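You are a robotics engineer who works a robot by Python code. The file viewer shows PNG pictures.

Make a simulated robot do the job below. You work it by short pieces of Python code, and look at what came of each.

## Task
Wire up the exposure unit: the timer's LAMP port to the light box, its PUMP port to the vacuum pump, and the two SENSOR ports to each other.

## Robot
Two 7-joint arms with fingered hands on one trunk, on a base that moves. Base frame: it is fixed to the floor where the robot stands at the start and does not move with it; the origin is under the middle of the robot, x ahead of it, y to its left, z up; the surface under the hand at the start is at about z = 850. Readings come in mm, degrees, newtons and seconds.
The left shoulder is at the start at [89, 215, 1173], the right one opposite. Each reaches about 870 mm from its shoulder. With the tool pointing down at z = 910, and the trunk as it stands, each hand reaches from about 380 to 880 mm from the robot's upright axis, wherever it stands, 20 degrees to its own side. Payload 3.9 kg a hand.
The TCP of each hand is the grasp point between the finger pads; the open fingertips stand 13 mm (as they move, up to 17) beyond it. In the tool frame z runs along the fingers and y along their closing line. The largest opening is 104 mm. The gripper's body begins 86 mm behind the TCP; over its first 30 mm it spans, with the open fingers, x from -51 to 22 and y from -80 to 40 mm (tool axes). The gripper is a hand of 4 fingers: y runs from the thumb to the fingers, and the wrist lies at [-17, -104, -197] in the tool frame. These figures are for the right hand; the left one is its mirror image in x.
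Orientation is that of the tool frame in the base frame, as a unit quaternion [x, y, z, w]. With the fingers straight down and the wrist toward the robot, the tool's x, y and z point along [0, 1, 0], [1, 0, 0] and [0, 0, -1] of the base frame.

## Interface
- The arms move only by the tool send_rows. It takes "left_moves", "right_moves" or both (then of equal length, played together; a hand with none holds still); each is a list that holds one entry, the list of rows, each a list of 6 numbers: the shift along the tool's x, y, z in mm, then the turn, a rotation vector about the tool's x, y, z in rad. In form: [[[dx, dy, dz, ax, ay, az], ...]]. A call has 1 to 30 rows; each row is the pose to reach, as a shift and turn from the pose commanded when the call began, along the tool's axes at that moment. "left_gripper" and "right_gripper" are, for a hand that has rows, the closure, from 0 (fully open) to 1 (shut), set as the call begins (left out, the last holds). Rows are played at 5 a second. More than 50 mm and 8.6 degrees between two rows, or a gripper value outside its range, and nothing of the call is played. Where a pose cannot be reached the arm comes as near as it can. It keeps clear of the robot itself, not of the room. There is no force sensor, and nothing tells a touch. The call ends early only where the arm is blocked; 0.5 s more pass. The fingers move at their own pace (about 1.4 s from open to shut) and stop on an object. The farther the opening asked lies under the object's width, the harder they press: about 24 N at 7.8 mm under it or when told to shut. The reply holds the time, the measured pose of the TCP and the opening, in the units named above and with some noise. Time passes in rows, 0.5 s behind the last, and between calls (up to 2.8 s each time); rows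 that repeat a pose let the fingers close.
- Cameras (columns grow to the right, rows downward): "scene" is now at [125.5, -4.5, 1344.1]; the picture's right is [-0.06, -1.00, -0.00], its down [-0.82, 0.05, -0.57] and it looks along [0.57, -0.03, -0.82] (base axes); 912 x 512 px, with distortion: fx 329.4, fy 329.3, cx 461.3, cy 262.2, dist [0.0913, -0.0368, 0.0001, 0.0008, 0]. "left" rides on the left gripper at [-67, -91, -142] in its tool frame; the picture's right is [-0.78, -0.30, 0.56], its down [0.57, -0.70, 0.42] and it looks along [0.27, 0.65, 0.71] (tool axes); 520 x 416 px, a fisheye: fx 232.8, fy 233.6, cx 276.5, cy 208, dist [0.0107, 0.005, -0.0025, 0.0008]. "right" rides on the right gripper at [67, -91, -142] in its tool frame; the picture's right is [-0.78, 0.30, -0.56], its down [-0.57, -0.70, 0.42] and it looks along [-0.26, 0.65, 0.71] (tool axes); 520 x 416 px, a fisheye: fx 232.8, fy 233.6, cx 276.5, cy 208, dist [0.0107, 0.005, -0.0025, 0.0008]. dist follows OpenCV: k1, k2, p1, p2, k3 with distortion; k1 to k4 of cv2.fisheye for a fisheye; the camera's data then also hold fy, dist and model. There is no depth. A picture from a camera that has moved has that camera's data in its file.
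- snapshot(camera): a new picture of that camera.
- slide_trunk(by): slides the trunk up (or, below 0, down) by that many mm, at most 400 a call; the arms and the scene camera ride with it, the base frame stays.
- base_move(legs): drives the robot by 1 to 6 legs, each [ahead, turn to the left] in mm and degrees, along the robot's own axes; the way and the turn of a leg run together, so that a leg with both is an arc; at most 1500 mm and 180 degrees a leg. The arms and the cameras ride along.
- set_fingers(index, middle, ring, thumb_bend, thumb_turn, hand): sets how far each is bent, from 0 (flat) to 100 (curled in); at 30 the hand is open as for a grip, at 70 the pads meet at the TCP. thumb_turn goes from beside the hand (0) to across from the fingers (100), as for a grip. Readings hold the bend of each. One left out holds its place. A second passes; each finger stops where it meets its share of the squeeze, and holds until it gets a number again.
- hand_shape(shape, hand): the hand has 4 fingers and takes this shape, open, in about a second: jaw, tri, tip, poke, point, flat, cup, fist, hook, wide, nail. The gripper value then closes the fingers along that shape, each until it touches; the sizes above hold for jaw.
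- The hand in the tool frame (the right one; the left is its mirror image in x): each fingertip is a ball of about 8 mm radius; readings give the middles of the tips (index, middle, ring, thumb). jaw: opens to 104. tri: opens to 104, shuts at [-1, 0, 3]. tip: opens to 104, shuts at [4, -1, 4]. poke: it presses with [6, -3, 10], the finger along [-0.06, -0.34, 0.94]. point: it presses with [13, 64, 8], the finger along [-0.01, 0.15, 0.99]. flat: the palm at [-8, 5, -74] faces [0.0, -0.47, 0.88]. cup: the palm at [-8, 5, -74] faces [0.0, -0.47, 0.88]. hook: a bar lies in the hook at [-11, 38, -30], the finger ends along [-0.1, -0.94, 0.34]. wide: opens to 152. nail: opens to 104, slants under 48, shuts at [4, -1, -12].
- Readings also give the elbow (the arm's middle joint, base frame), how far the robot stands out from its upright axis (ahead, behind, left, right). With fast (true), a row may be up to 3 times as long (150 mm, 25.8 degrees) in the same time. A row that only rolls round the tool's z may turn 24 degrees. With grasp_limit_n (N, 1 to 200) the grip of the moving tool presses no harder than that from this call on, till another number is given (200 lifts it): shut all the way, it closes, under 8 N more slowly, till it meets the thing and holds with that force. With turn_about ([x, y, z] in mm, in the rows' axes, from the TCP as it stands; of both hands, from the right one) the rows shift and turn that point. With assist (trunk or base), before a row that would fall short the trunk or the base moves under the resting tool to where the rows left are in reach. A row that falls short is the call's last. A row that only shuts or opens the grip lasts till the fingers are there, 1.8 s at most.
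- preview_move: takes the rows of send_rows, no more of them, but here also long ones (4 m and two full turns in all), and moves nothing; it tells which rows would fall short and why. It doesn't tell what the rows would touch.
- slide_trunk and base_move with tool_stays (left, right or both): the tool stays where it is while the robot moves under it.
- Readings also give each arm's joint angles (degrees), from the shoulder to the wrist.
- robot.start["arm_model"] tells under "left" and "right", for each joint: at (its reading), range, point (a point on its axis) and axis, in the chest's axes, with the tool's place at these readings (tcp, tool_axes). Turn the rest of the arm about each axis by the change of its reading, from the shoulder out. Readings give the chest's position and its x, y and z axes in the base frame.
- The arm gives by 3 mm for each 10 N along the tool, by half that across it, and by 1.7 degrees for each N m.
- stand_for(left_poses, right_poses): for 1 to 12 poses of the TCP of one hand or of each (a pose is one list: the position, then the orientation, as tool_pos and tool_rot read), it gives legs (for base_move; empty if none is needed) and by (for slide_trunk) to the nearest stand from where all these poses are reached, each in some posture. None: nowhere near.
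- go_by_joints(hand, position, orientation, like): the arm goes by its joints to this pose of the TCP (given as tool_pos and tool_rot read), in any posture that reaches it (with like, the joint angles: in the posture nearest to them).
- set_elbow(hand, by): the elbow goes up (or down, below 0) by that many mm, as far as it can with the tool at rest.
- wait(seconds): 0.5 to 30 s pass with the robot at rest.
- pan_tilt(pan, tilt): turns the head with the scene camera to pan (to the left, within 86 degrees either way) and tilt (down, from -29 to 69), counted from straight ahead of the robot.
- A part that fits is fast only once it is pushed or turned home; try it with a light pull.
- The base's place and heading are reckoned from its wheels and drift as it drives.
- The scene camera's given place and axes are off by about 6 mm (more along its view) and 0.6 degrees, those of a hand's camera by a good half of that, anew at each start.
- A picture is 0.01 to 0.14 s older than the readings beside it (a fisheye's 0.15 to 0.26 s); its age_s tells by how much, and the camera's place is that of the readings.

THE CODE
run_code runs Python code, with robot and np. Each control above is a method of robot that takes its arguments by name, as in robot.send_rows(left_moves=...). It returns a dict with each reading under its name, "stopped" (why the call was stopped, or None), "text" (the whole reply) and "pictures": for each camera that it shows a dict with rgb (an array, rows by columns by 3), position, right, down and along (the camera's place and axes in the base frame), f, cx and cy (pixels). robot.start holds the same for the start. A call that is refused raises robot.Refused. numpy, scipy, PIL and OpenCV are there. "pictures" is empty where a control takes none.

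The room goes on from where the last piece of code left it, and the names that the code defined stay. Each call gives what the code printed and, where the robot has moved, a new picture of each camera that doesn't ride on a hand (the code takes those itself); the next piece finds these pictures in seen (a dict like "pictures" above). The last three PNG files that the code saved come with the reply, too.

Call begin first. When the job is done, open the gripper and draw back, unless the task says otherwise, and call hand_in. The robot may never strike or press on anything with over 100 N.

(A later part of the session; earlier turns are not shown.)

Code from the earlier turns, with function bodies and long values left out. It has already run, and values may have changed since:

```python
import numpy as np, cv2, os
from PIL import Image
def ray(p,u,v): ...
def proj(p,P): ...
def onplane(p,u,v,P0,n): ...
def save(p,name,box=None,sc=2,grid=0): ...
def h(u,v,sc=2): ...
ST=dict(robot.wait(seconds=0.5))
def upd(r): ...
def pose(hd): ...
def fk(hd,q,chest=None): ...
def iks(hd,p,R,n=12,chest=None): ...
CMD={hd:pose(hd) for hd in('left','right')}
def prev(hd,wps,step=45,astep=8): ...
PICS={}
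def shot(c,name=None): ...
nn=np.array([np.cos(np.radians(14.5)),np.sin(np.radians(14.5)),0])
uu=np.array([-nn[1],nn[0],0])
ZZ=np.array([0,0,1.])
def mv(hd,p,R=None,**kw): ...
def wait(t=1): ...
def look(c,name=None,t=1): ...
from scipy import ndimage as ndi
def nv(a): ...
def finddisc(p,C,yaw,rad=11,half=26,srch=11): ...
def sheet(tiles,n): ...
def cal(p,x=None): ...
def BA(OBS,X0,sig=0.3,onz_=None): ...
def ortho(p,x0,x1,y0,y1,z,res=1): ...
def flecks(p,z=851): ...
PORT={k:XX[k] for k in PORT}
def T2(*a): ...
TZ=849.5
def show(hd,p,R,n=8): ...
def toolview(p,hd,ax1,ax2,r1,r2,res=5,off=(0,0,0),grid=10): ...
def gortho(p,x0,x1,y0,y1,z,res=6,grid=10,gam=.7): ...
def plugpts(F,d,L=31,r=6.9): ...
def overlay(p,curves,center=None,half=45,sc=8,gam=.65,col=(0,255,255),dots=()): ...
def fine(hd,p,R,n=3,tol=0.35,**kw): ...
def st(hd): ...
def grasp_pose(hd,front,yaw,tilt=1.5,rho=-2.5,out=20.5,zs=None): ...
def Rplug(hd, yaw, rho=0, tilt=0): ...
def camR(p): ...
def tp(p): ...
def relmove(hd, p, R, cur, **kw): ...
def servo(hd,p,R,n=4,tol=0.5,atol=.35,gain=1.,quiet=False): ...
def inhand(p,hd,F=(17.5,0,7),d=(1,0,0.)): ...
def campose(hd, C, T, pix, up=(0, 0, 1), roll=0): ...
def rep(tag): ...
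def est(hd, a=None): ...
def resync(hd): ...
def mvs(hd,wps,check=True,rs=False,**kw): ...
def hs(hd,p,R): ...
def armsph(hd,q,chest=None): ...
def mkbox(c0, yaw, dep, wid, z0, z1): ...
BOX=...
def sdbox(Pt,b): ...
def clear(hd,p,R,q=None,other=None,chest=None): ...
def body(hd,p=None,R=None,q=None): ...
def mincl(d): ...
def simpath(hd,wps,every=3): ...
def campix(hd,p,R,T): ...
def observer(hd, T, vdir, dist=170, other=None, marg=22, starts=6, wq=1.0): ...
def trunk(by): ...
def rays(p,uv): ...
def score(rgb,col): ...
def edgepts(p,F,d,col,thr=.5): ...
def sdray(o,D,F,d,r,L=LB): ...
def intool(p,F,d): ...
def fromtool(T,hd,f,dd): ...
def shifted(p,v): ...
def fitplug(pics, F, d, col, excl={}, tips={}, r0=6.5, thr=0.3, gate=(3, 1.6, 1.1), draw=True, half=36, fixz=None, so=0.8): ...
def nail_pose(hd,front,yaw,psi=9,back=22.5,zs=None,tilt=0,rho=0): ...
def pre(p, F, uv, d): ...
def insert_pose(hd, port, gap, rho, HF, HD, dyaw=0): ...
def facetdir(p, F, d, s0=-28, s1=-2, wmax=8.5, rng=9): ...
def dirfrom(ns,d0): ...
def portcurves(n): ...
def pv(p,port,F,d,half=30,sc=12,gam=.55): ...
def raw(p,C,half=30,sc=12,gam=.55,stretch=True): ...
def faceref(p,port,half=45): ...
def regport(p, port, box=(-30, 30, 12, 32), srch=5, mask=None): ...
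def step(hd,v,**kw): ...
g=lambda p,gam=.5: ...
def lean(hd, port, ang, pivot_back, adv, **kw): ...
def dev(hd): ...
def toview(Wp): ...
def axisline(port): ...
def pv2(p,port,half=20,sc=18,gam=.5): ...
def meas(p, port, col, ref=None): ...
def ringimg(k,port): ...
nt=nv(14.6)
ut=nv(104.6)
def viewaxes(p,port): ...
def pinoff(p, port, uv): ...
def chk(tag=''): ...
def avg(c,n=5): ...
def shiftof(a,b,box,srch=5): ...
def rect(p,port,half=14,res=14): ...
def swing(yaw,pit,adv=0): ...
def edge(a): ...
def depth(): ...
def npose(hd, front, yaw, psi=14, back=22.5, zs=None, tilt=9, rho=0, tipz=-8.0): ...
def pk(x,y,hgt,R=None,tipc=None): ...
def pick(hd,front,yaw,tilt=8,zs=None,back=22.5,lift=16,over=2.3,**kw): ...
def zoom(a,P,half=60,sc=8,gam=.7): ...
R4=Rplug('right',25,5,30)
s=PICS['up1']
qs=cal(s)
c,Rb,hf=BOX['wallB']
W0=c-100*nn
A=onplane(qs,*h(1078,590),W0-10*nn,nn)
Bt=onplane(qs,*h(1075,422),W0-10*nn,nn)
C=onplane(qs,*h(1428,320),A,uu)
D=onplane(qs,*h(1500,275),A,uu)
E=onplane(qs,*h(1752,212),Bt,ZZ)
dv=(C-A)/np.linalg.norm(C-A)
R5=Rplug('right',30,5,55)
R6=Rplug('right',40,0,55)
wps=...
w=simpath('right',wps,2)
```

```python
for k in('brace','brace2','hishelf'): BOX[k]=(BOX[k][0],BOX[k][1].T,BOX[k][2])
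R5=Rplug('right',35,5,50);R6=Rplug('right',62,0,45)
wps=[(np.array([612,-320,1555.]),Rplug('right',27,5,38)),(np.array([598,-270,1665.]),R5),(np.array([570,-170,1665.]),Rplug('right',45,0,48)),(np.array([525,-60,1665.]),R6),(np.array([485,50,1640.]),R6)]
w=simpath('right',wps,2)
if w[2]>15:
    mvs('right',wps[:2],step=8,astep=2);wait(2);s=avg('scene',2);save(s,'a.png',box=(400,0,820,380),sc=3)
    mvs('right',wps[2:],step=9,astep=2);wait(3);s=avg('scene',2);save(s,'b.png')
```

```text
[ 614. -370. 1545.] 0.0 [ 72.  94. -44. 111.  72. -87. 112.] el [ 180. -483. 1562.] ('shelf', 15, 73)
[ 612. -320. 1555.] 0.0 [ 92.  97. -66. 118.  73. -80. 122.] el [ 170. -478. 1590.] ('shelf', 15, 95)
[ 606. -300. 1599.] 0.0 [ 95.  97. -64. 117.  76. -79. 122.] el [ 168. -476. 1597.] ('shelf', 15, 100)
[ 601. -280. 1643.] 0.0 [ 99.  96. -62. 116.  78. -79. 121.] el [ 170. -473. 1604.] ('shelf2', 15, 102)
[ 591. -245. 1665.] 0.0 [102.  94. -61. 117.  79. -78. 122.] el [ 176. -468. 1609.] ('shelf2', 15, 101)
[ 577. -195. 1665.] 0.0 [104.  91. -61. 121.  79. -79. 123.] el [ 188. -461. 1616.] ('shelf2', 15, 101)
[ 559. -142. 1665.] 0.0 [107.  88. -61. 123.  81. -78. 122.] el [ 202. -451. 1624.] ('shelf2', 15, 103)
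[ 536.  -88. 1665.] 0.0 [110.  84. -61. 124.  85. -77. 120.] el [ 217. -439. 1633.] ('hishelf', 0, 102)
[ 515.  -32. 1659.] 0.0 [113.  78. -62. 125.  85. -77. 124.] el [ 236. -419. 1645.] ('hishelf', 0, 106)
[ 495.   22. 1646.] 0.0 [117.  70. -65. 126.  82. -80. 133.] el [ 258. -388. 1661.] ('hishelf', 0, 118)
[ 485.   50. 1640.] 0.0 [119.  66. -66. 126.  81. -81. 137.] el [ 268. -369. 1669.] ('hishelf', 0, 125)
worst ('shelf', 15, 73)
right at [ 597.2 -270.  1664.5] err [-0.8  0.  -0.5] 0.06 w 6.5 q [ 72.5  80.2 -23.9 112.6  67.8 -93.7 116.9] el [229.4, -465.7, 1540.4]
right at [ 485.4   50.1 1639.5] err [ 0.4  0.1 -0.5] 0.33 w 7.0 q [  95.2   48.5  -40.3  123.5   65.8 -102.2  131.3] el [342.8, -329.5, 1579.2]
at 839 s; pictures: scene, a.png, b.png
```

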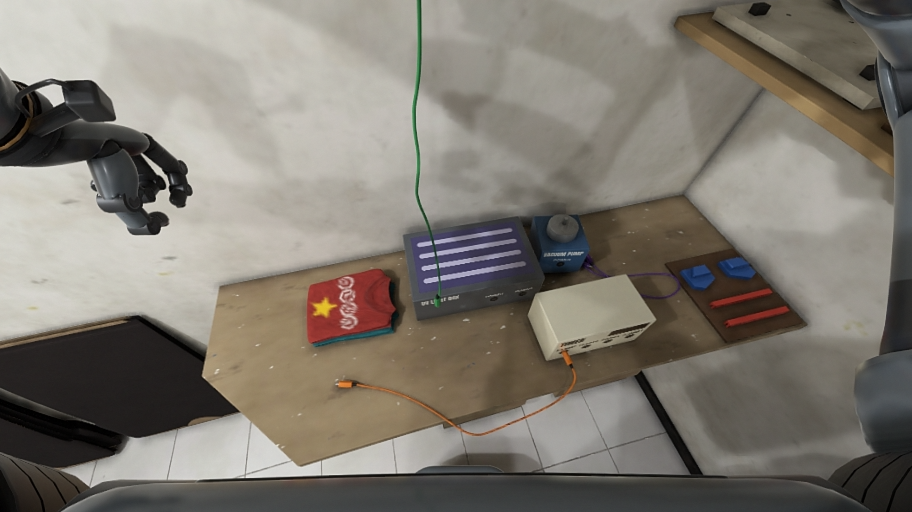

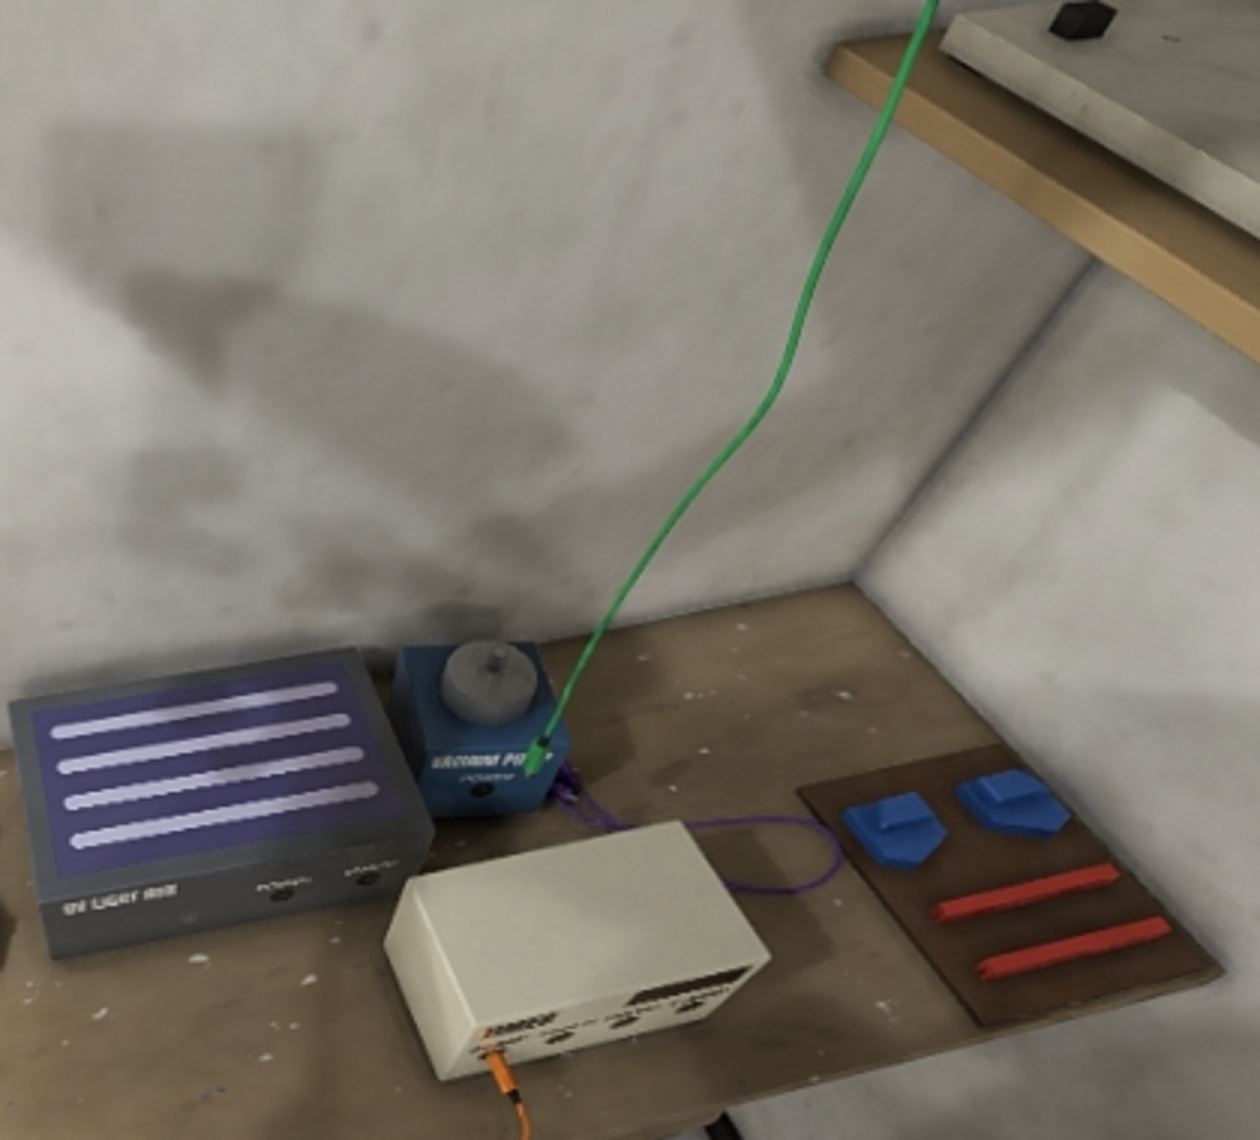

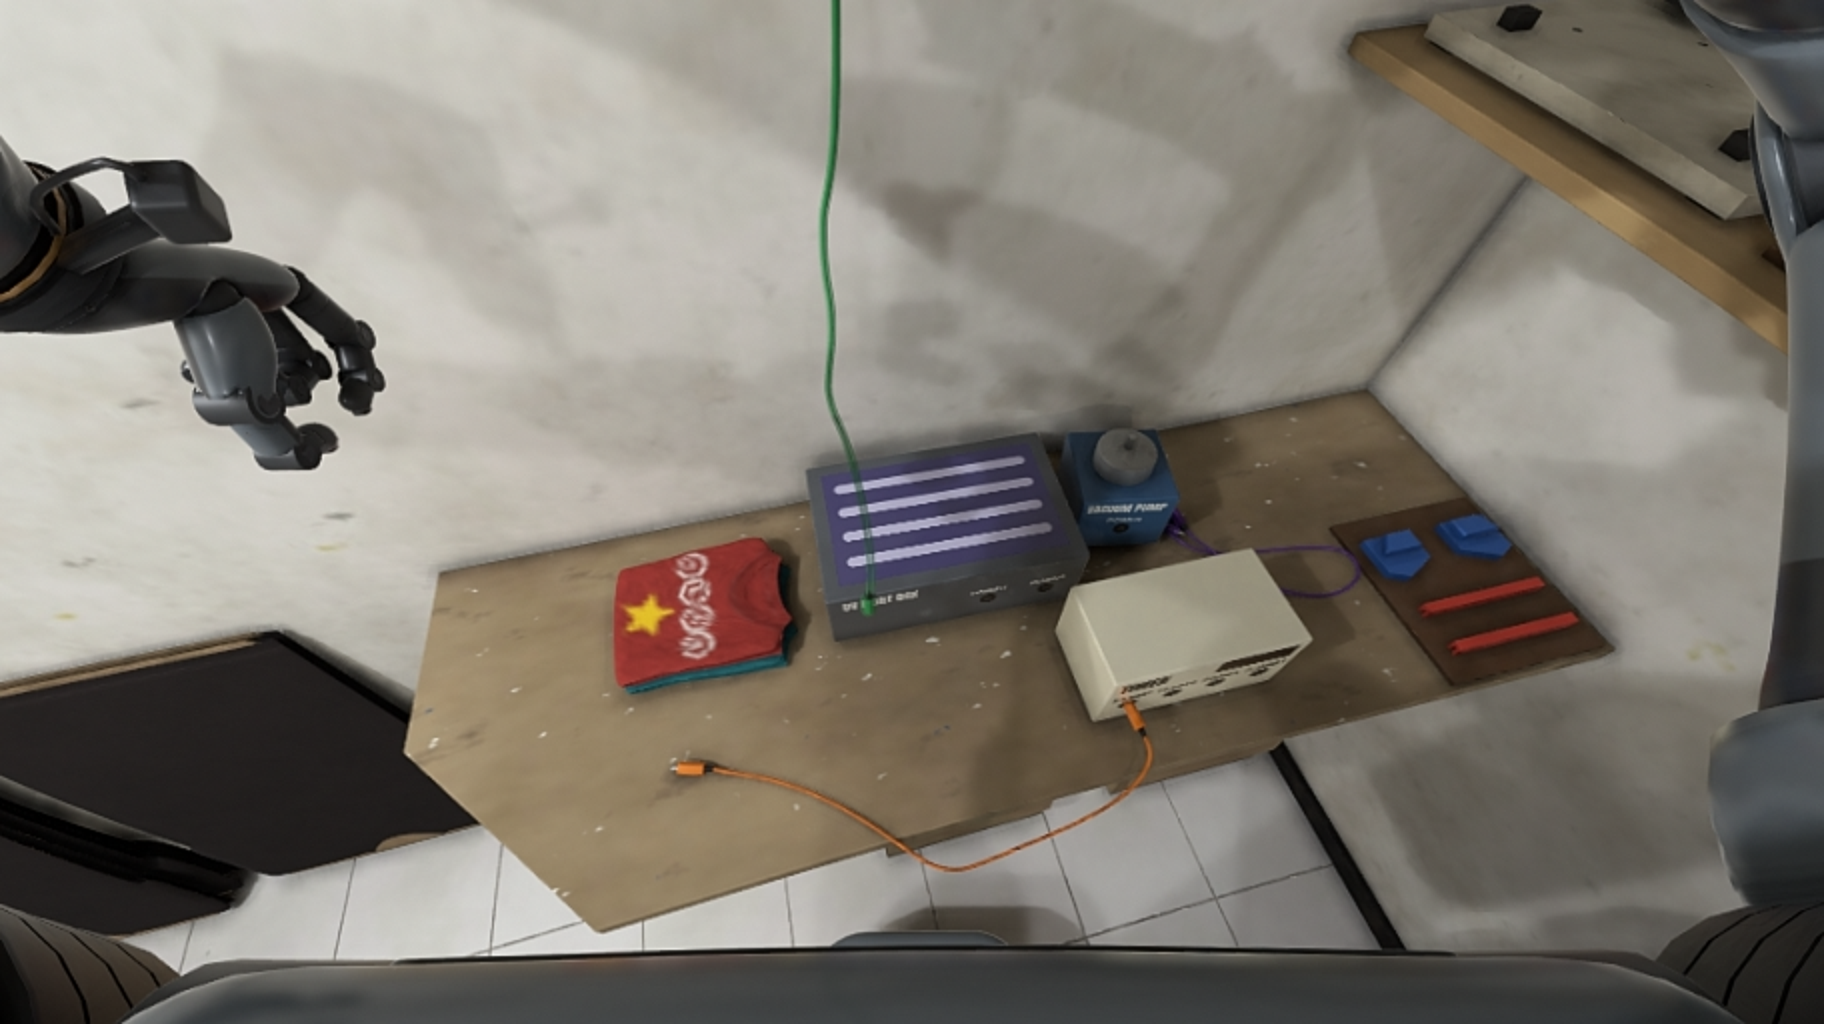

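```python
wps=[(np.array([480,45,1535.]),Rplug('right',65,0,28))]
wps2=[(np.array([470,45,1510.]),Rplug('right',65,0,25)),(np.array([395,45,1440.]),Rplug('right',70,0,10)),(np.array([375,-25,1368.]),Rplug('right',65,10,8)),(np.array([385,-140,1255.]),Rplug('right',50,20,8))]
w=simpath('right',wps+wps2,3);prev('right',wps+wps2)
mvs('right',wps,step=10,astep=2);wait(4);s=avg('scene',2);save(s,'a.png',box=(300,200,620,450),sc=4)
```

```text
[ 484.   49. 1614.] 0.0 [114.  63. -63. 126.  80. -85. 135.] el [ 285. -365. 1653.] ('hishelf', 0, 140)
[ 480.   45. 1535.] 0.0 [120.  62. -76. 129.  84. -82. 131.] el [ 279. -354. 1670.] ('shelf2', 15, 162)
[ 432.   45. 1475.] 0.0 [125.  59. -81. 135.  88. -84. 133.] el [ 279. -335. 1685.] ('other', 11, 136)
[ 390.   28. 1422.] 2.5 [  93.   47.  -58.  140.   80. -111.  133.] el [ 353. -322. 1559.] ('other', 11, 117)
[ 375.  -25. 1368.] 30.0 [  84.   51.  -57.  140.   85. -111.  131.] el [ 345. -355. 1521.] ('shelf', 15, 144)
[ 380.  -82. 1312.] 47.0 [  66.   57.  -52.  140.   79. -111.  126.] el [ 313. -403. 1456.] ('shelf', 15, 104)
[ 385. -140. 1255.] 46.6 [  37.   59.  -38.  140.   65. -111.  116.] el [ 240. -441. 1370.] ('shelf', 15, 85)
worst ('shelf', 15, 85)
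right hand would fall short: row 9, 10, 11, 12, 13, 14 (row 9: joint 4, 6 at its end (1 is at the shoulder); short by 5.0 mm and 0.0 degrees; another posture of the arm reaches the last pose; with assist the robot looks for a place from which the rows are in reach)
right fingertips at the last pose, as now bent (base frame): [[399.0, -141.0, 1265.0], [386.0, -163.0, 1308.0], [373.0, -177.0, 1313.0], [378.0, -134.0, 1273.0]]
right at [ 481.2   45.6 1535.5] err [1.2 0.6 0.5] 0.27 w 7.0 q [ 98.1  52.1 -54.2 127.2  73.2 -99.9 127.9] el [336.2, -340.4, 1589.8]
at 849 s; pictures: scene, a.png
```

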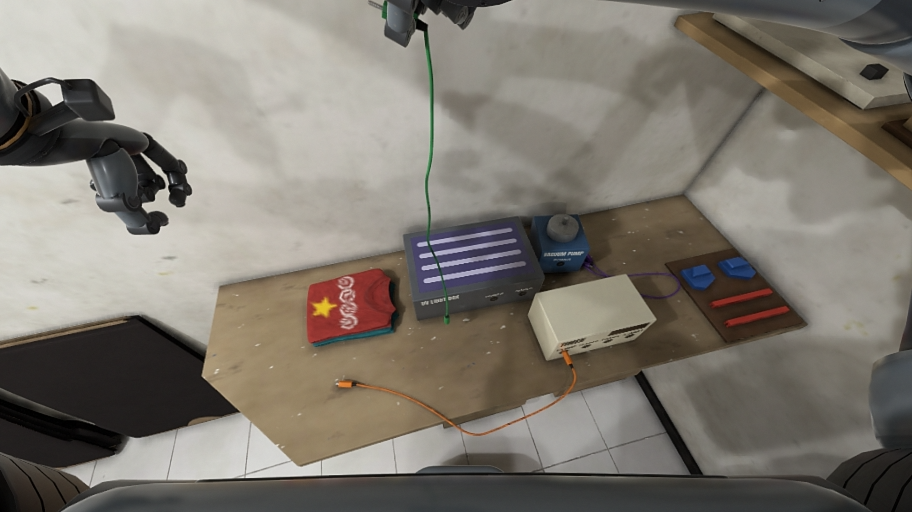

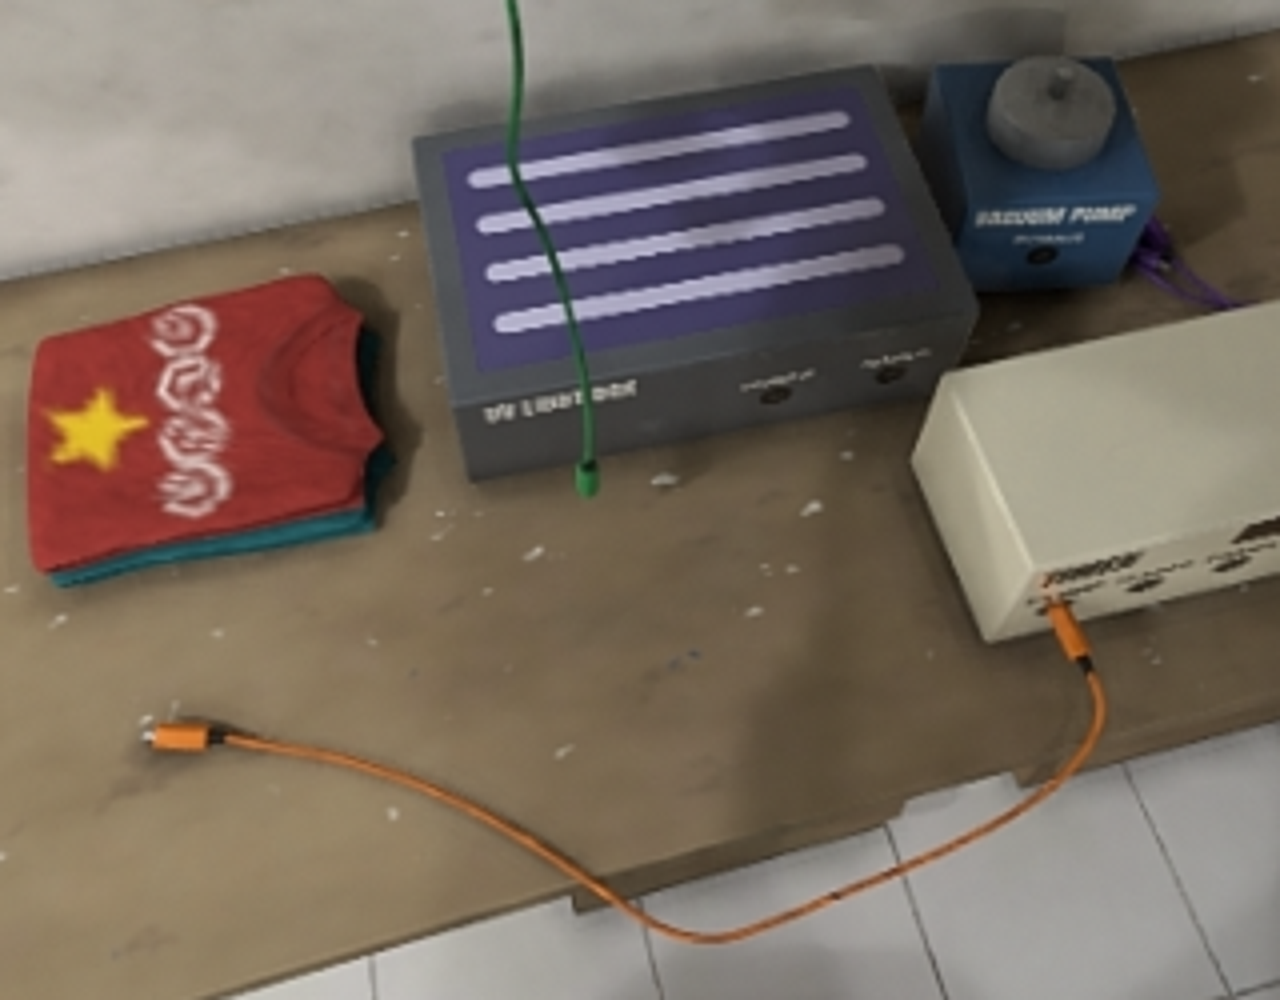

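```python
for rho,yw in[(30,65),(35,40),(45,25),(20,25)]:
    wps2=[(np.array([475,50,1508.]),Rplug('right',(65+yw)/2,rho/2,22)),(np.array([405,55,1440.]),Rplug('right',yw,rho,10)),(np.array([385,-15,1368.]),Rplug('right',yw,rho,8))]
    print(rho,yw);w=simpath('right',wps2,4);prev('right',wps2)
```

```text
30 65
[ 478.   47. 1526.] 0.0 [121.  62. -77. 126.  90. -81. 129.] el [ 280. -351. 1672.] ('shelf2', 15, 164)
[ 440.   52. 1474.] 0.0 [120.  59. -78. 122. 108. -80. 123.] el [ 290. -340. 1669.] ('other', 8, 168)
[ 395.   20. 1404.] 0.0 [115.  63. -81. 131. 112. -78. 121.] el [ 289. -364. 1650.] ('shelf2', 15, 153)
[ 385.  -15. 1368.] 0.0 [111.  70. -82. 139. 107. -76. 120.] el [ 277. -394. 1631.] ('shelf2', 15, 134)
worst ('shelf2', 15, 134)
every row is in reach
right fingertips at the last pose, as now bent (base frame): [[401.0, -13.0, 1376.0], [401.0, -41.0, 1417.0], [393.0, -59.0, 1422.0], [380.0, -12.0, 1387.0]]
35 40
[ 478.   47. 1526.] 0.0 [123.  61. -78. 126.  91. -82. 133.] el [ 278. -345. 1678.] ('shelf2', 15, 169)
[ 440.   52. 1474.] 0.0 [125.  58. -82. 122. 113. -81. 141.] el [ 281. -331. 1685.] ('other', 8, 163)
[ 395.   20. 1404.] 0.0 [121.  65. -85. 133. 117. -75. 145.] el [ 275. -364. 1666.] ('shelf2', 15, 153)
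[ 385.  -15. 1368.] 0.0 [116.  71. -87. 140. 113. -73. 144.] el [ 265. -394. 1647.] ('shelf2', 15, 132)
worst ('shelf2', 15, 132)
every row is in reach
right fingertips at the last pose, as now bent (base frame): [[400.0, -20.0, 1375.0], [391.0, -48.0, 1415.0], [376.0, -61.0, 1420.0], [382.0, -11.0, 1387.0]]
45 25
[ 479.   46. 1528.] 0.0 [123.  61. -78. 126.  90. -82. 134.] el [ 278. -346. 1679.] ('shelf2', 15, 169)
[ 458.   51. 1491.] 0.0 [126.  58. -82. 119. 113. -81. 147.] el [ 277. -332. 1689.] ('other', 8, 170)
[ 400.   38. 1422.] 0.0 [123.  66. -86. 131. 124. -69. 157.] el [ 266. -368. 1673.] ('shelf2', 15, 151)
[ 385.  -15. 1368.] 0.0 [ 144.   70. -117.  140.  129.  -53.  146.] el [ 210. -370. 1715.] ('shelf2', 15, 161)
worst ('shelf2', 15, 129)
every row is in reach
right fingertips at the last pose, as now bent (base frame): [[398.0, -24.0, 1372.0], [385.0, -55.0, 1409.0], [367.0, -64.0, 1414.0], [384.0, -13.0, 1388.0]]
20 25
[ 478.   47. 1526.] 0.0 [125.  59. -80. 126.  90. -84. 137.] el [ 277. -338. 1685.] ('shelf2', 15, 177)
[ 440.   52. 1474.] 0.0 [135.  51. -89. 121. 112. -86. 155.] el [ 267. -287. 1720.] ('other', 8, 154)
[ 395.   20. 1404.] 0.0 [136.  53. -95. 131. 119. -80. 164.] el [ 261. -299. 1720.] ('other', 11, 153)
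[ 385.  -15. 1368.] 0.0 [133.  59. -98. 139. 114. -78. 165.] el [ 261. -327. 1707.] ('other', 11, 177)
worst ('other', 11, 139)
every row is in reach
right fingertips at the last pose, as now bent (base frame): [[397.0, -21.0, 1378.0], [376.0, -36.0, 1421.0], [358.0, -43.0, 1426.0], [381.0, -6.0, 1386.0]]
at 849 s; pictures: scene
```

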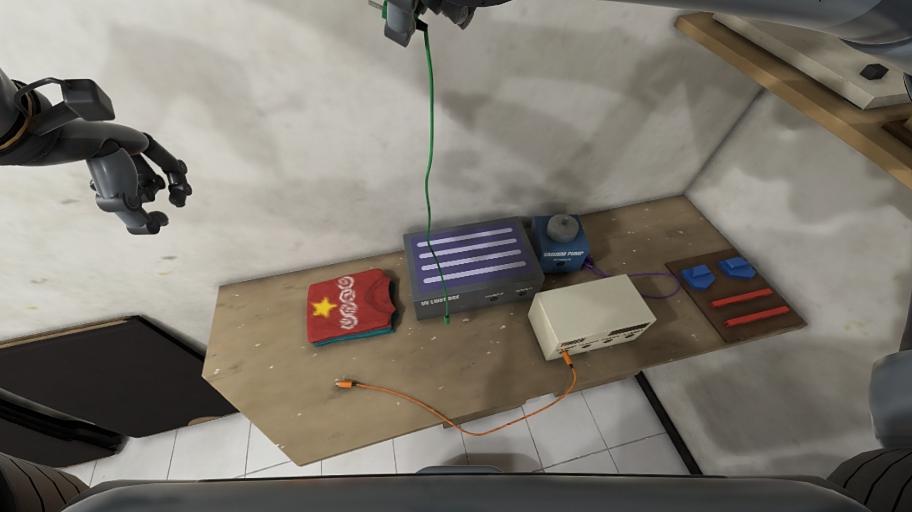

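```python
wps2=[(np.array([475,60,1508.]),Rplug('right',62,18,22)),(np.array([400,70,1440.]),Rplug('right',60,40,10))]
mvs('right',wps2,step=8,astep=2);wait(1.5);s=avg('scene',2);save(s,'a.png',box=(300,200,620,450),sc=4)
HFg,HDg=np.array([25,-7.5,-5.]),np.array([.93,-.29,.2]);HDg/=np.linalg.norm(HDg)
ch0=(np.array([0,0,1151.]),np.eye(3))
for rho in(30,45):
    p,R=insert_pose('right','tSENS',0,rho,HFg,HDg);print(rho,p,[(np.round(q),np.round(fk('right',q,ch0)[2][3])) for q in iks('right',p,R,6,ch0)])
```

```text
right at [ 401.6   71.8 1440.5] err [1.6 1.8 0.5] 0.35 w 7.0 q [ 90.7  46.2 -51.4 118.6 107.3 -98.  131.3] el [351.2, -323.8, 1546.7]
30 [ 393.8 -307.   889.6] [(array([ 12., 106., -25., 121., -88.,  73., -54.]), array([ 105., -503., 1223.]))]
45 [ 393.3 -305.1  891.2] [(array([ -1., 117., -15., 134., 112., -58., 128.]), array([  99., -483., 1277.])), (array([-14., 107.,  -6., 113., -70.,  67., -70.]), array([  93., -502., 1227.])), (array([ 14., 111., -36., 115., -68.,  64., -71.]), array([  98., -498., 1243.])), (array([118., -11., 141., 115., -96., -75.,  22.]), array([ 330.,  -66., 1244.]))]
at 856 s; pictures: scene, a.png
```

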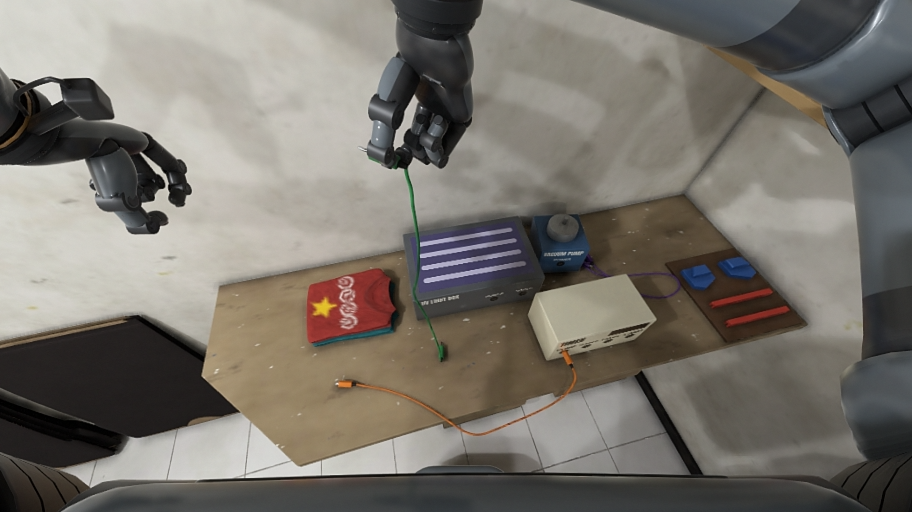

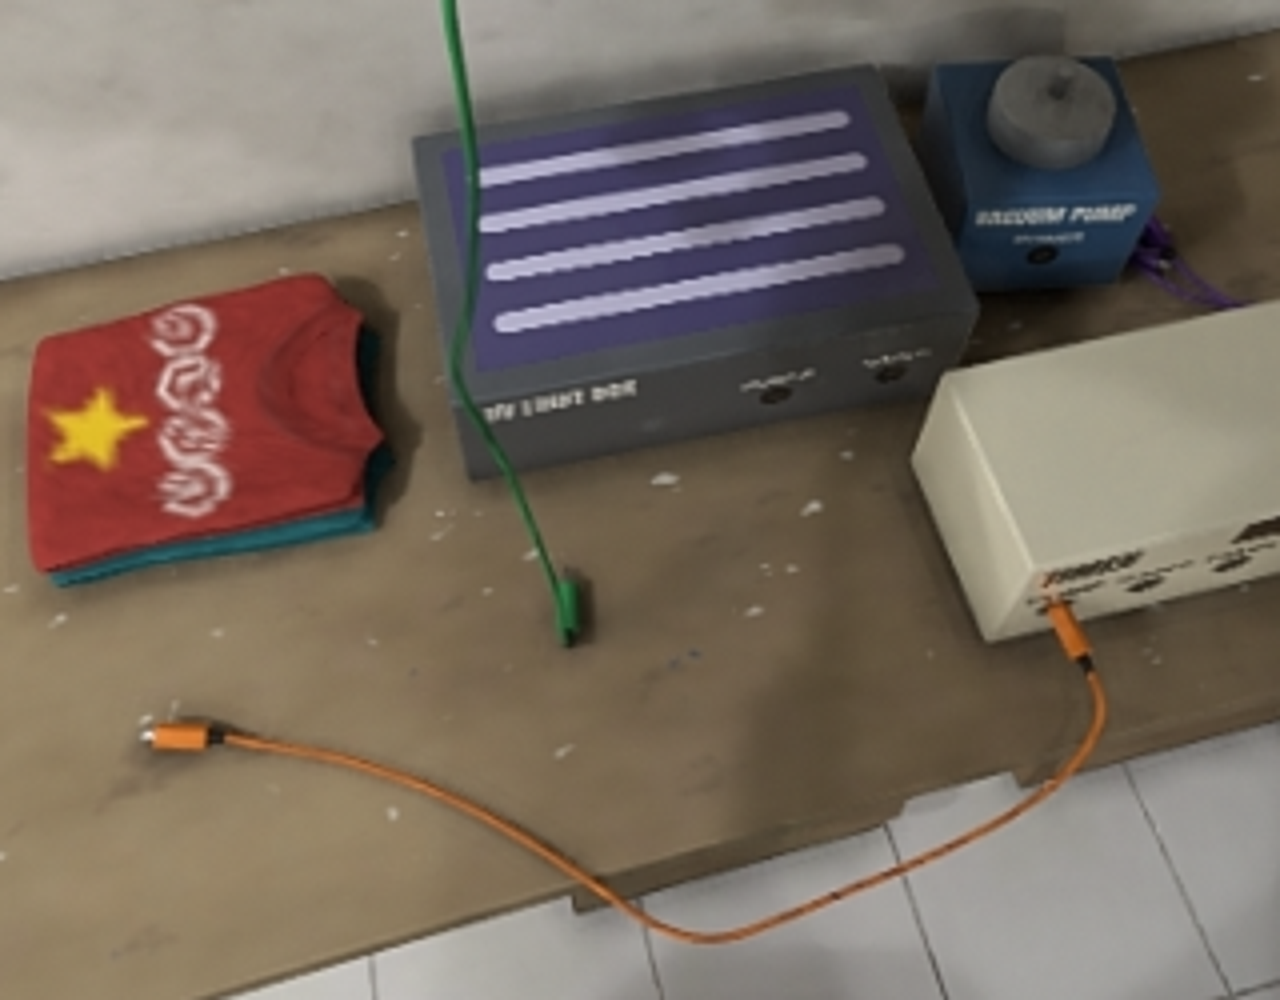

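```python
def trunk2(by,hd):
    r=upd(robot.slide_trunk(by=by,tool_stays=hd));wait(.6)
    for k in CMD: resync(k)
    print('chest',ST['chest position'],pose(hd)[0],ST[hd+'_joint angles'])
wps=[(np.array([390,10,1350.]),Rplug('right',55,45,10)),(np.array([410,-110,1230.]),Rplug('right',45,45,10))]
w=simpath('right',wps,4);mvs('right',wps,step=10,astep=2);wait(1);s=avg('scene',2);save(s,'a.png',box=(300,200,620,450),sc=3)
trunk2(-160,'right')
wps=[(np.array([390,-210,1090.]),Rplug('right',30,45,10))]
w=simpath('right',wps,4);mvs('right',wps,step=10,astep=2);wait(1);s=avg('scene',2);save(s,'b.png')
```

```text
[ 398.   55. 1418.] 0.0 [108.  58. -73. 123. 118. -80. 126.] el [ 314. -351. 1623.] ('other', 11, 162)
[ 393.  -10. 1330.] 0.0 [ 98.  71. -81. 136. 110. -70. 126.] el [ 284. -412. 1589.] ('shelf', 15, 125)
[ 407.  -90. 1250.] 0.0 [ 62.  79. -62. 140.  91. -74. 124.] el [ 236. -470. 1494.] ('shelf', 15, 58)
[ 410. -110. 1230.] 0.0 [ 51.  80. -55. 139.  87. -75. 122.] el [ 219. -479. 1470.] ('shelf', 15, 53)
worst ('shelf', 15, 53)
right at [ 411.1 -106.6 1229.9] err [ 1.1  3.4 -0.1] 0.29 w 6.4 q [ 55.4  79.9 -59.4 138.8  88.5 -74.1 122. ] el [221.7, -477.1, 1476.1]
chest [0.1, -0.1, 1313.6] [ 410.5 -108.  1229.4] [70.8, 84.2, -44.3, 135.2, 115.0, -88.3, 122.2]
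[ 407. -125. 1206.] 0.0 [ 85.  93. -65. 139. 116. -78. 119.] el [ 189. -478. 1416.] ('shelf', 15, 62)
[ 393. -193. 1113.] 10.8 [  11.   56.   -2.  140.   81. -111.  119.] el [ 145. -460. 1162.] ('timer', 4, 115)
[ 390. -210. 1090.] 11.1 [   4.   53.   -0.  140.   75. -111.  116.] el [ 119. -453. 1143.] ('timer', 4, 92)
worst ('shelf', 15, 55)
right at [ 390.7 -209.5 1090.1] err [0.7 0.5 0.1] 0.16 w 6.5 q [  1.5  86.1  -3.3 143.7  89.8 -81.6 120.8] el [102.4, -510.6, 1293.2]
at 874 s; pictures: scene, a.png, b.png
```

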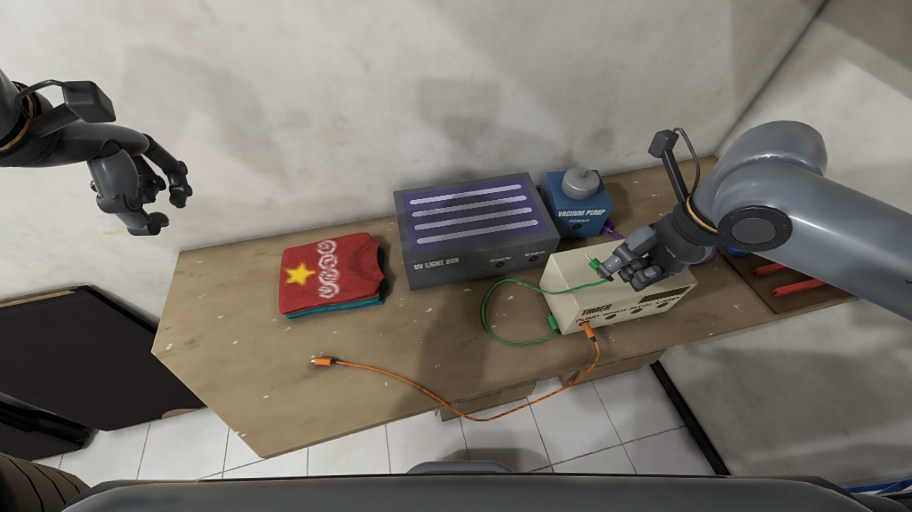

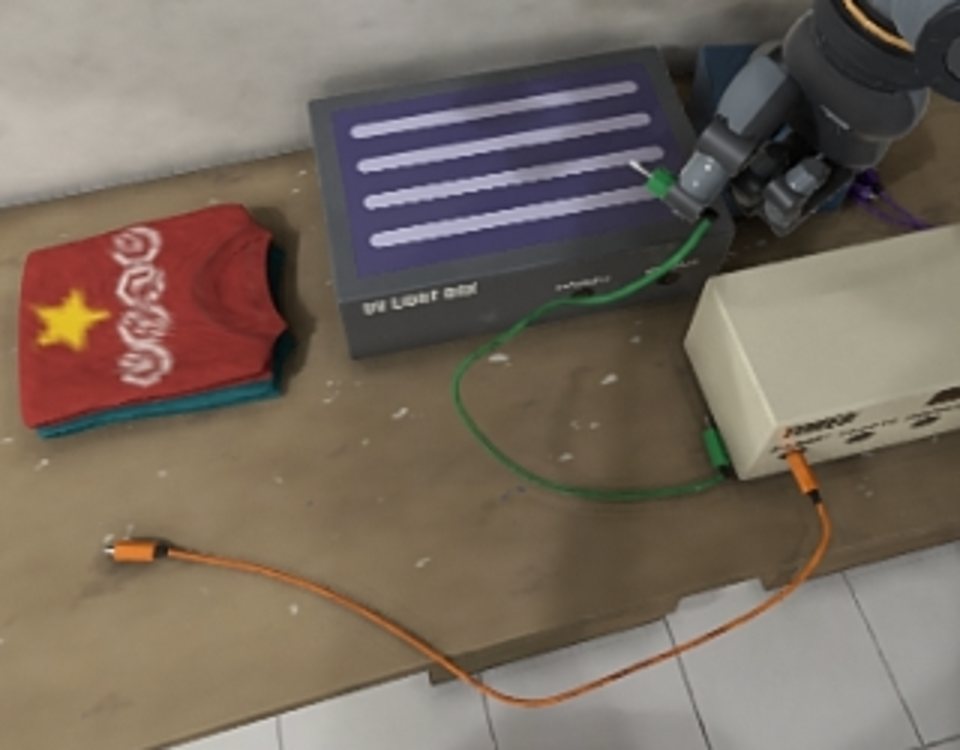

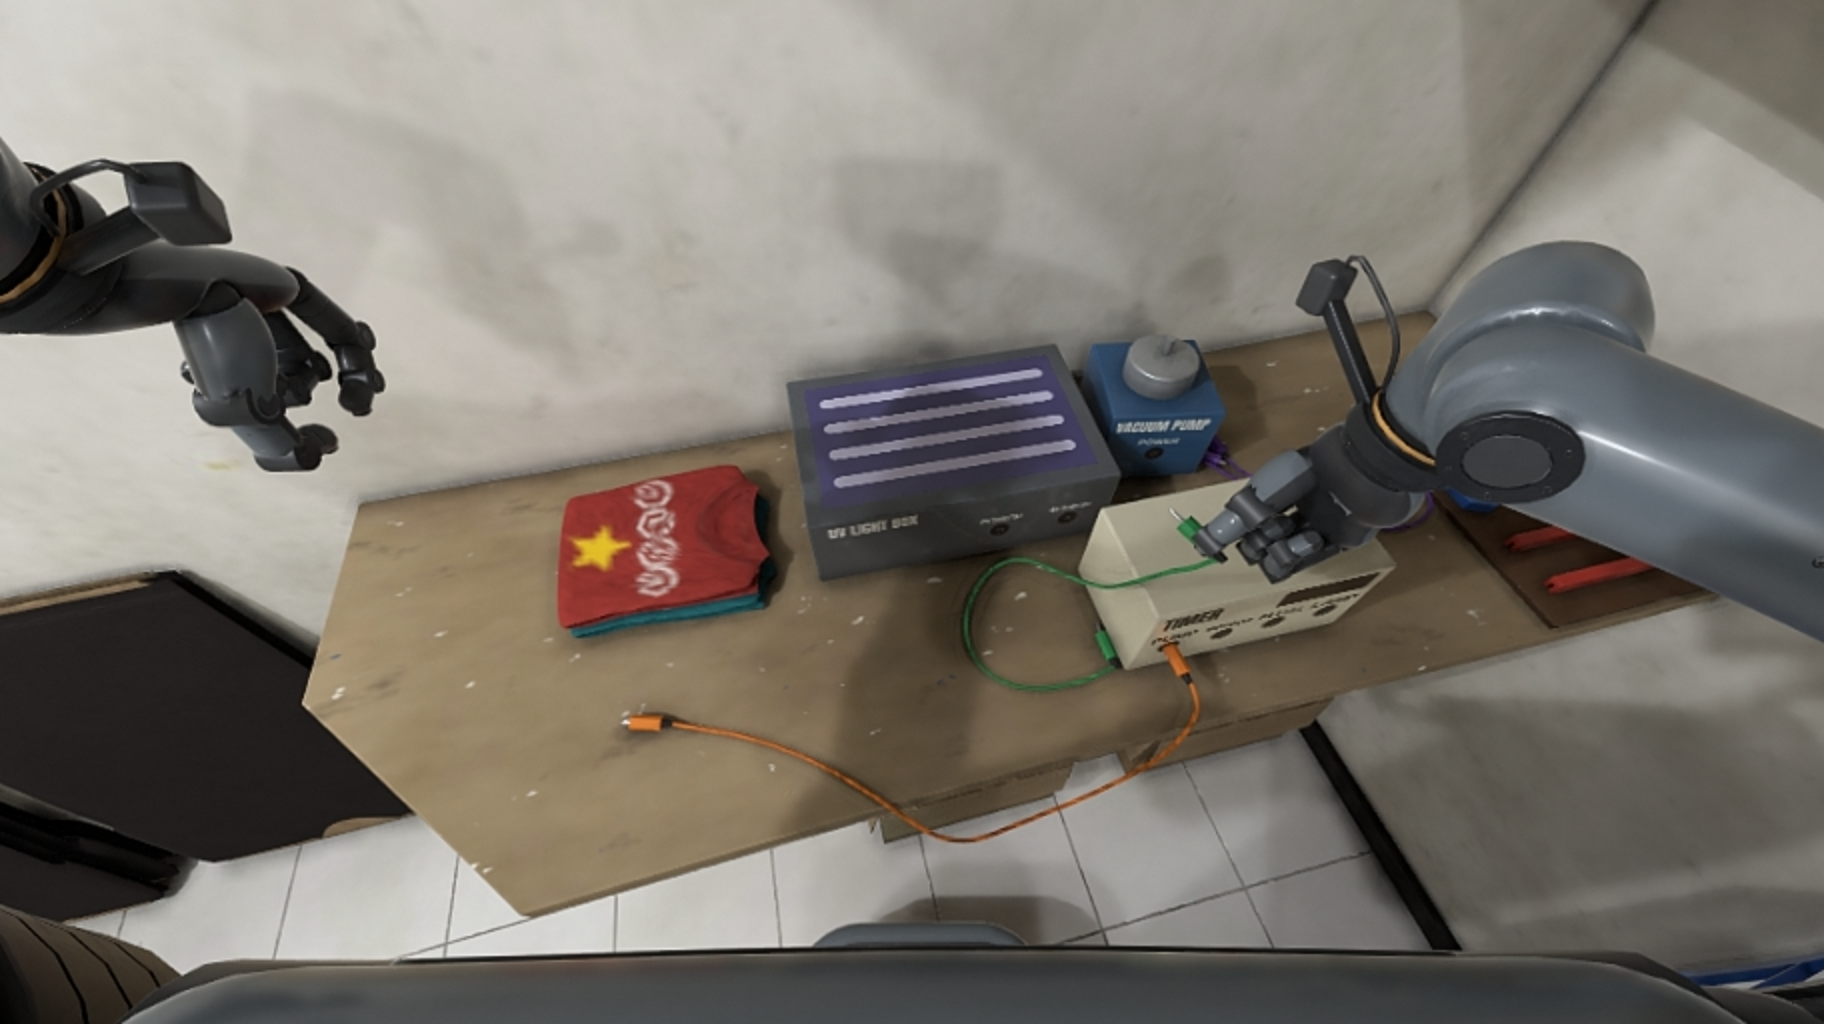

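```python
trunk2(-162,'right')
a=avg('right');PICS['w1']=a
p,R=insert_pose('right','tSENS',42,45,HFg,HDg)
wps=[(np.array([365,-280,1040.]),R),(p+[0,0,60],R),(p,R)]
w=simpath('right',wps,2);prev('right',wps)
```

```text
chest [-1.1, 0.3, 1149.4] [ 390.8 -209.4 1090.4] [19.5, 93.0, 12.7, 136.5, 119.4, -97.4, 124.0]
[ 384. -228. 1078.] 0.0 [-20. 104.  45. 135. 124. -89. 123.] el [  84. -499. 1235.] ('fan', 15, 75)
[ 371. -263. 1053.] 0.0 [-29.  97.  51. 136. 120. -94. 135.] el [  61. -507. 1205.] ('fan', 15, 63)
[ 362. -289. 1018.] 0.0 [-35.  92.  51. 138. 115. -95. 138.] el [  40. -510. 1183.] ('timer', 6, 51)
[ 356. -307.  973.] 0.0 [-38.  87.  45. 139. 107. -92. 134.] el [  23. -510. 1163.] ('timer', 9, 46)
[ 353. -316.  921.] 0.0 [-38.  84.  34. 140.  97. -87. 131.] el [  15. -509. 1147.] ('timer', 8, 44)
[ 353. -316.  891.] 0.0 [-37.  84.  27. 139.  93. -83. 131.] el [  17. -509. 1142.] ('table', 6, 17)
worst ('table', 6, 17)
every row is in reach
right fingertips at the last pose, as now bent (base frame): [[359.0, -330.0, 894.0], [341.0, -354.0, 934.0], [322.0, -355.0, 942.0], [355.0, -314.0, 912.0]]
at 879 s; pictures: scene
```

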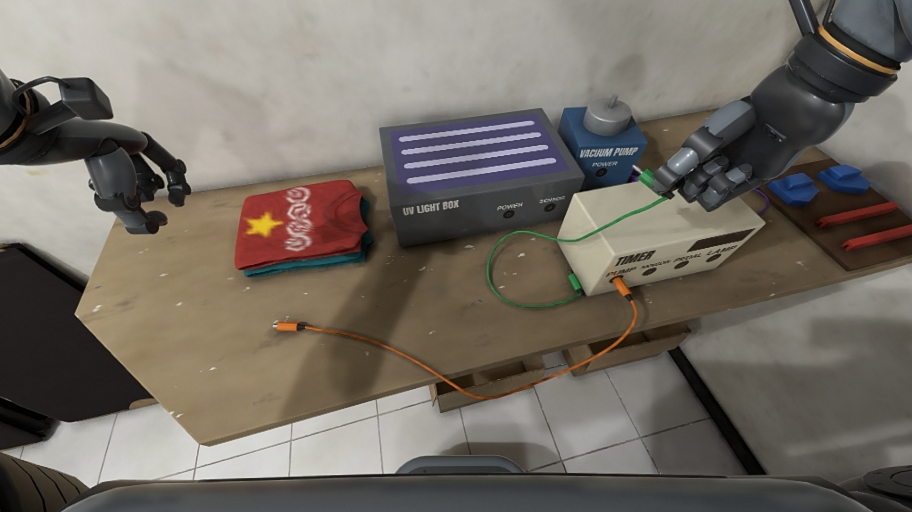

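```python
trunk2(70,'right')
p,R=insert_pose('right','tSENS',55,42,HFg,HDg)
wps=[(np.array([360,-280,1040.]),R),(p+[0,0,60],R),(p,R)]
w=simpath('right',wps,3);mvs('right',wps,step=10,astep=2);wait(1);resync('right')
a=avg('right');PICS['w2']=a;save(a,'a.png')
T=PORT['tSENS']-12*nt
oth=body('right',*insert_pose('right','tSENS',0,42,HFg,HDg),ST['right_joint angles'])
oth=(np.vstack([oth[0],body('right')[0]]),np.r_[oth[1],body('right')[1]])
for el in(22,60):
    print(el);globals()['ob%d'%el]=observer('left',T,np.cos(np.radians(el))*ut+np.sin(np.radians(el))*ZZ-.22*nt,170,other=oth,marg=25,starts=8)
```

```text
chest [-0.3, 0.0, 1220.3] [ 391.1 -209.4 1090.4] [7.9, 89.1, 10.7, 141.7, 107.4, -91.3, 122.6]
[ 383. -228. 1078.] 0.0 [-32. 104.  45. 140. 114. -78. 123.] el [  79. -501. 1302.] ('fan', 15, 72)
[ 360. -280. 1040.] 4.3 [-62.  99.  65. 140. 110. -81. 137.] el [  45. -502. 1300.] ('timer', 6, 66)
[ 345. -309.  973.] 5.3 [-62.  96.  50. 140.  98. -74. 132.] el [  30. -505. 1284.] ('timer', 9, 56)
[ 340. -319.  891.] 0.0 [-35.  81.  10. 139.  76. -77. 132.] el [  12. -507. 1189.] ('table', 6, 24)
worst ('table', 6, 24)
right at [ 339.9 -317.1  890.5] err [-0.3  2.2 -0.4] 0.18 w 6.7 q [-43.8  94.2  16.2 139.1  82.2 -65.4 134.3] el [35.4, -511.7, 1249.7]
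22
3.4 [  48.   14.  -99.   88.  -52.   -3. -105.] tcp [ 256. -313.  884.] uv [388.  78.] dist 172 [-0.44  0.82  0.37] ('other', 6, 25)
3.4 [  48.   14.  -99.   88.  -52.   -3. -104.] tcp [ 256. -313.  884.] uv [388.  78.] dist 172 [-0.44  0.82  0.37] ('other', 6, 25)
3.4 [  48.   14.  -98.   88.  -55.   -3. -101.] tcp [ 256. -313.  884.] uv [388.  78.] dist 172 [-0.44  0.82  0.37] ('other', 6, 25)
60
3.1 [ 68.  12. -89.  85. -83.  36. -75.] tcp [ 250. -302.  909.] uv [276.  37.] dist 173 [-0.33  0.42  0.85] ('table', 3, 25)
3.1 [ 69.  12. -89.  85. -83.  36. -71.] tcp [ 251. -302.  908.] uv [283.  38.] dist 172 [-0.33  0.42  0.85] ('table', 3, 25)
3.1 [ 57.  10. -79.  85. -96.  46. -72.] tcp [ 250. -302.  908.] uv [282.  38.] dist 172 [-0.33  0.42  0.85] ('table', 3, 25)
at 892 s; pictures: scene, a.png
```

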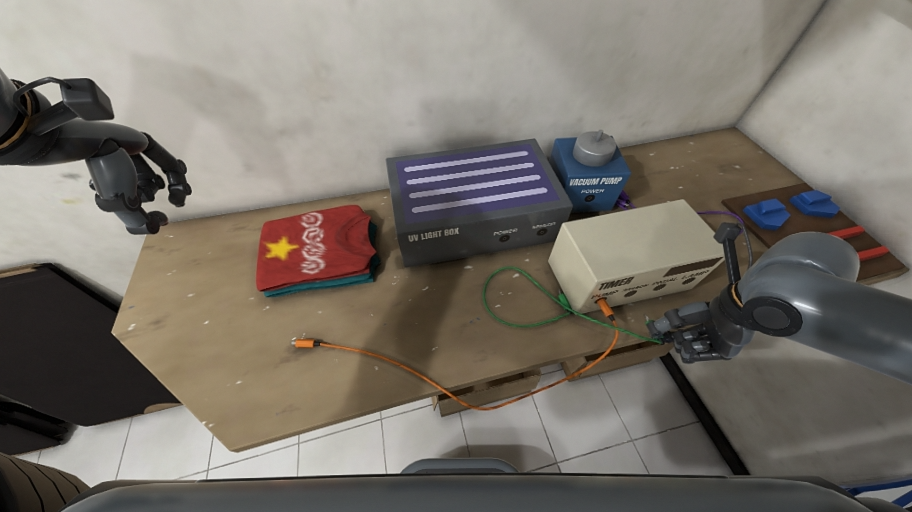

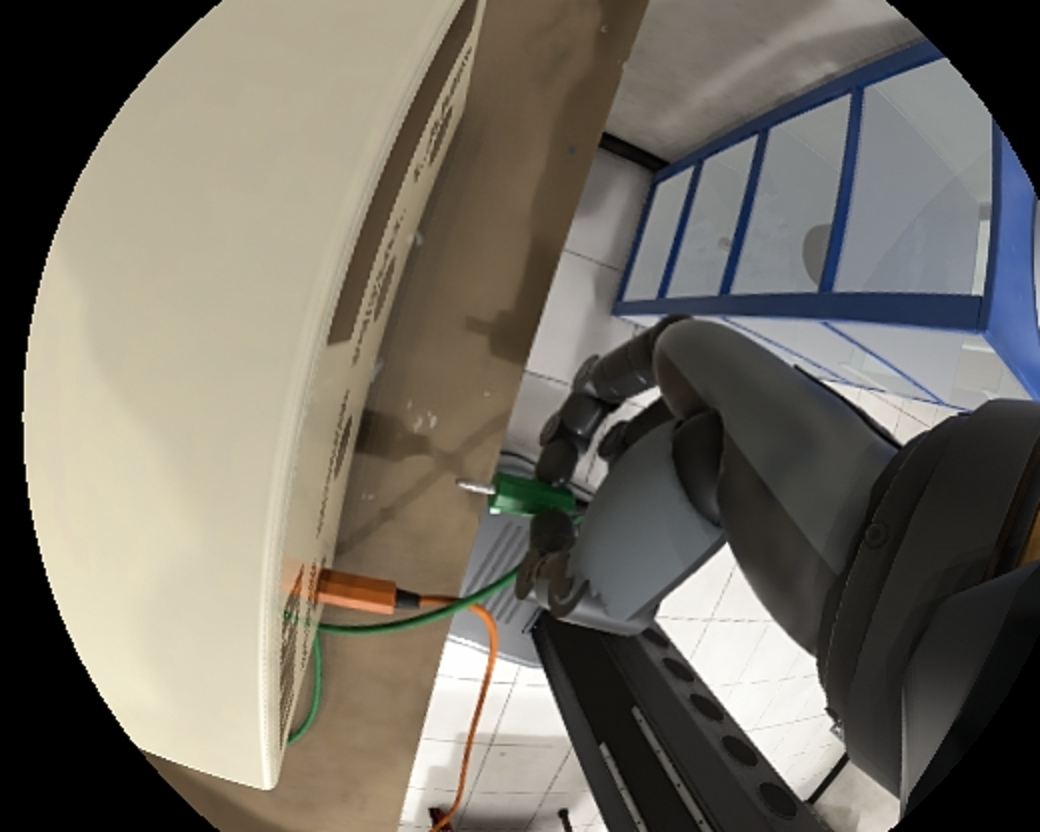

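```python
s=avg('scene',3);PICS['w2s']=s;a=PICS['w2']
def cordpts(p1,p2,col,uvs,zr=(700,930),thr=.45):
    q1,q2=cal(p1),cal(p2);S=ndi.gaussian_filter(np.clip(score(p2['rgb'].astype(float),col),0,1),1);out=[]
    for uv in uvs:
        o,d=ray(q1,*uv);zs=np.arange(*zr,1.);P=o+d*((zs-o[2])/d[2])[:,None];w=proj(q2,P);v=ndi.map_coordinates(S,[w[:,1],w[:,0]],order=1);out.append(np.r_[P[v.argmax()],v.max()])
    return np.array(out)
print(cordpts(s,a,'o',[(612,320),(617,335),(611,351),(597,365),(570,379),(540,390),(510,402),(480,409)]))
Image.fromarray(gortho(s,250,560,-380,120,TZ+3,res=3,grid=20)).save('a.png')
```

```text
[[ 370.8 -260.2  894.     0. ]
 [ 333.8 -248.7  918.     0.3]
 [ 323.3 -251.9  876.     0.2]
 [ 309.  -234.6  848.     0.2]
 [ 288.2 -187.4  838.     0.3]
 [ 301.  -162.5  716.     0.7]
 [ 253.1  -83.1  830.     0.3]
 [ 241.3  -32.5  836.     0.4]]
at 892 s; pictures: a.png
```

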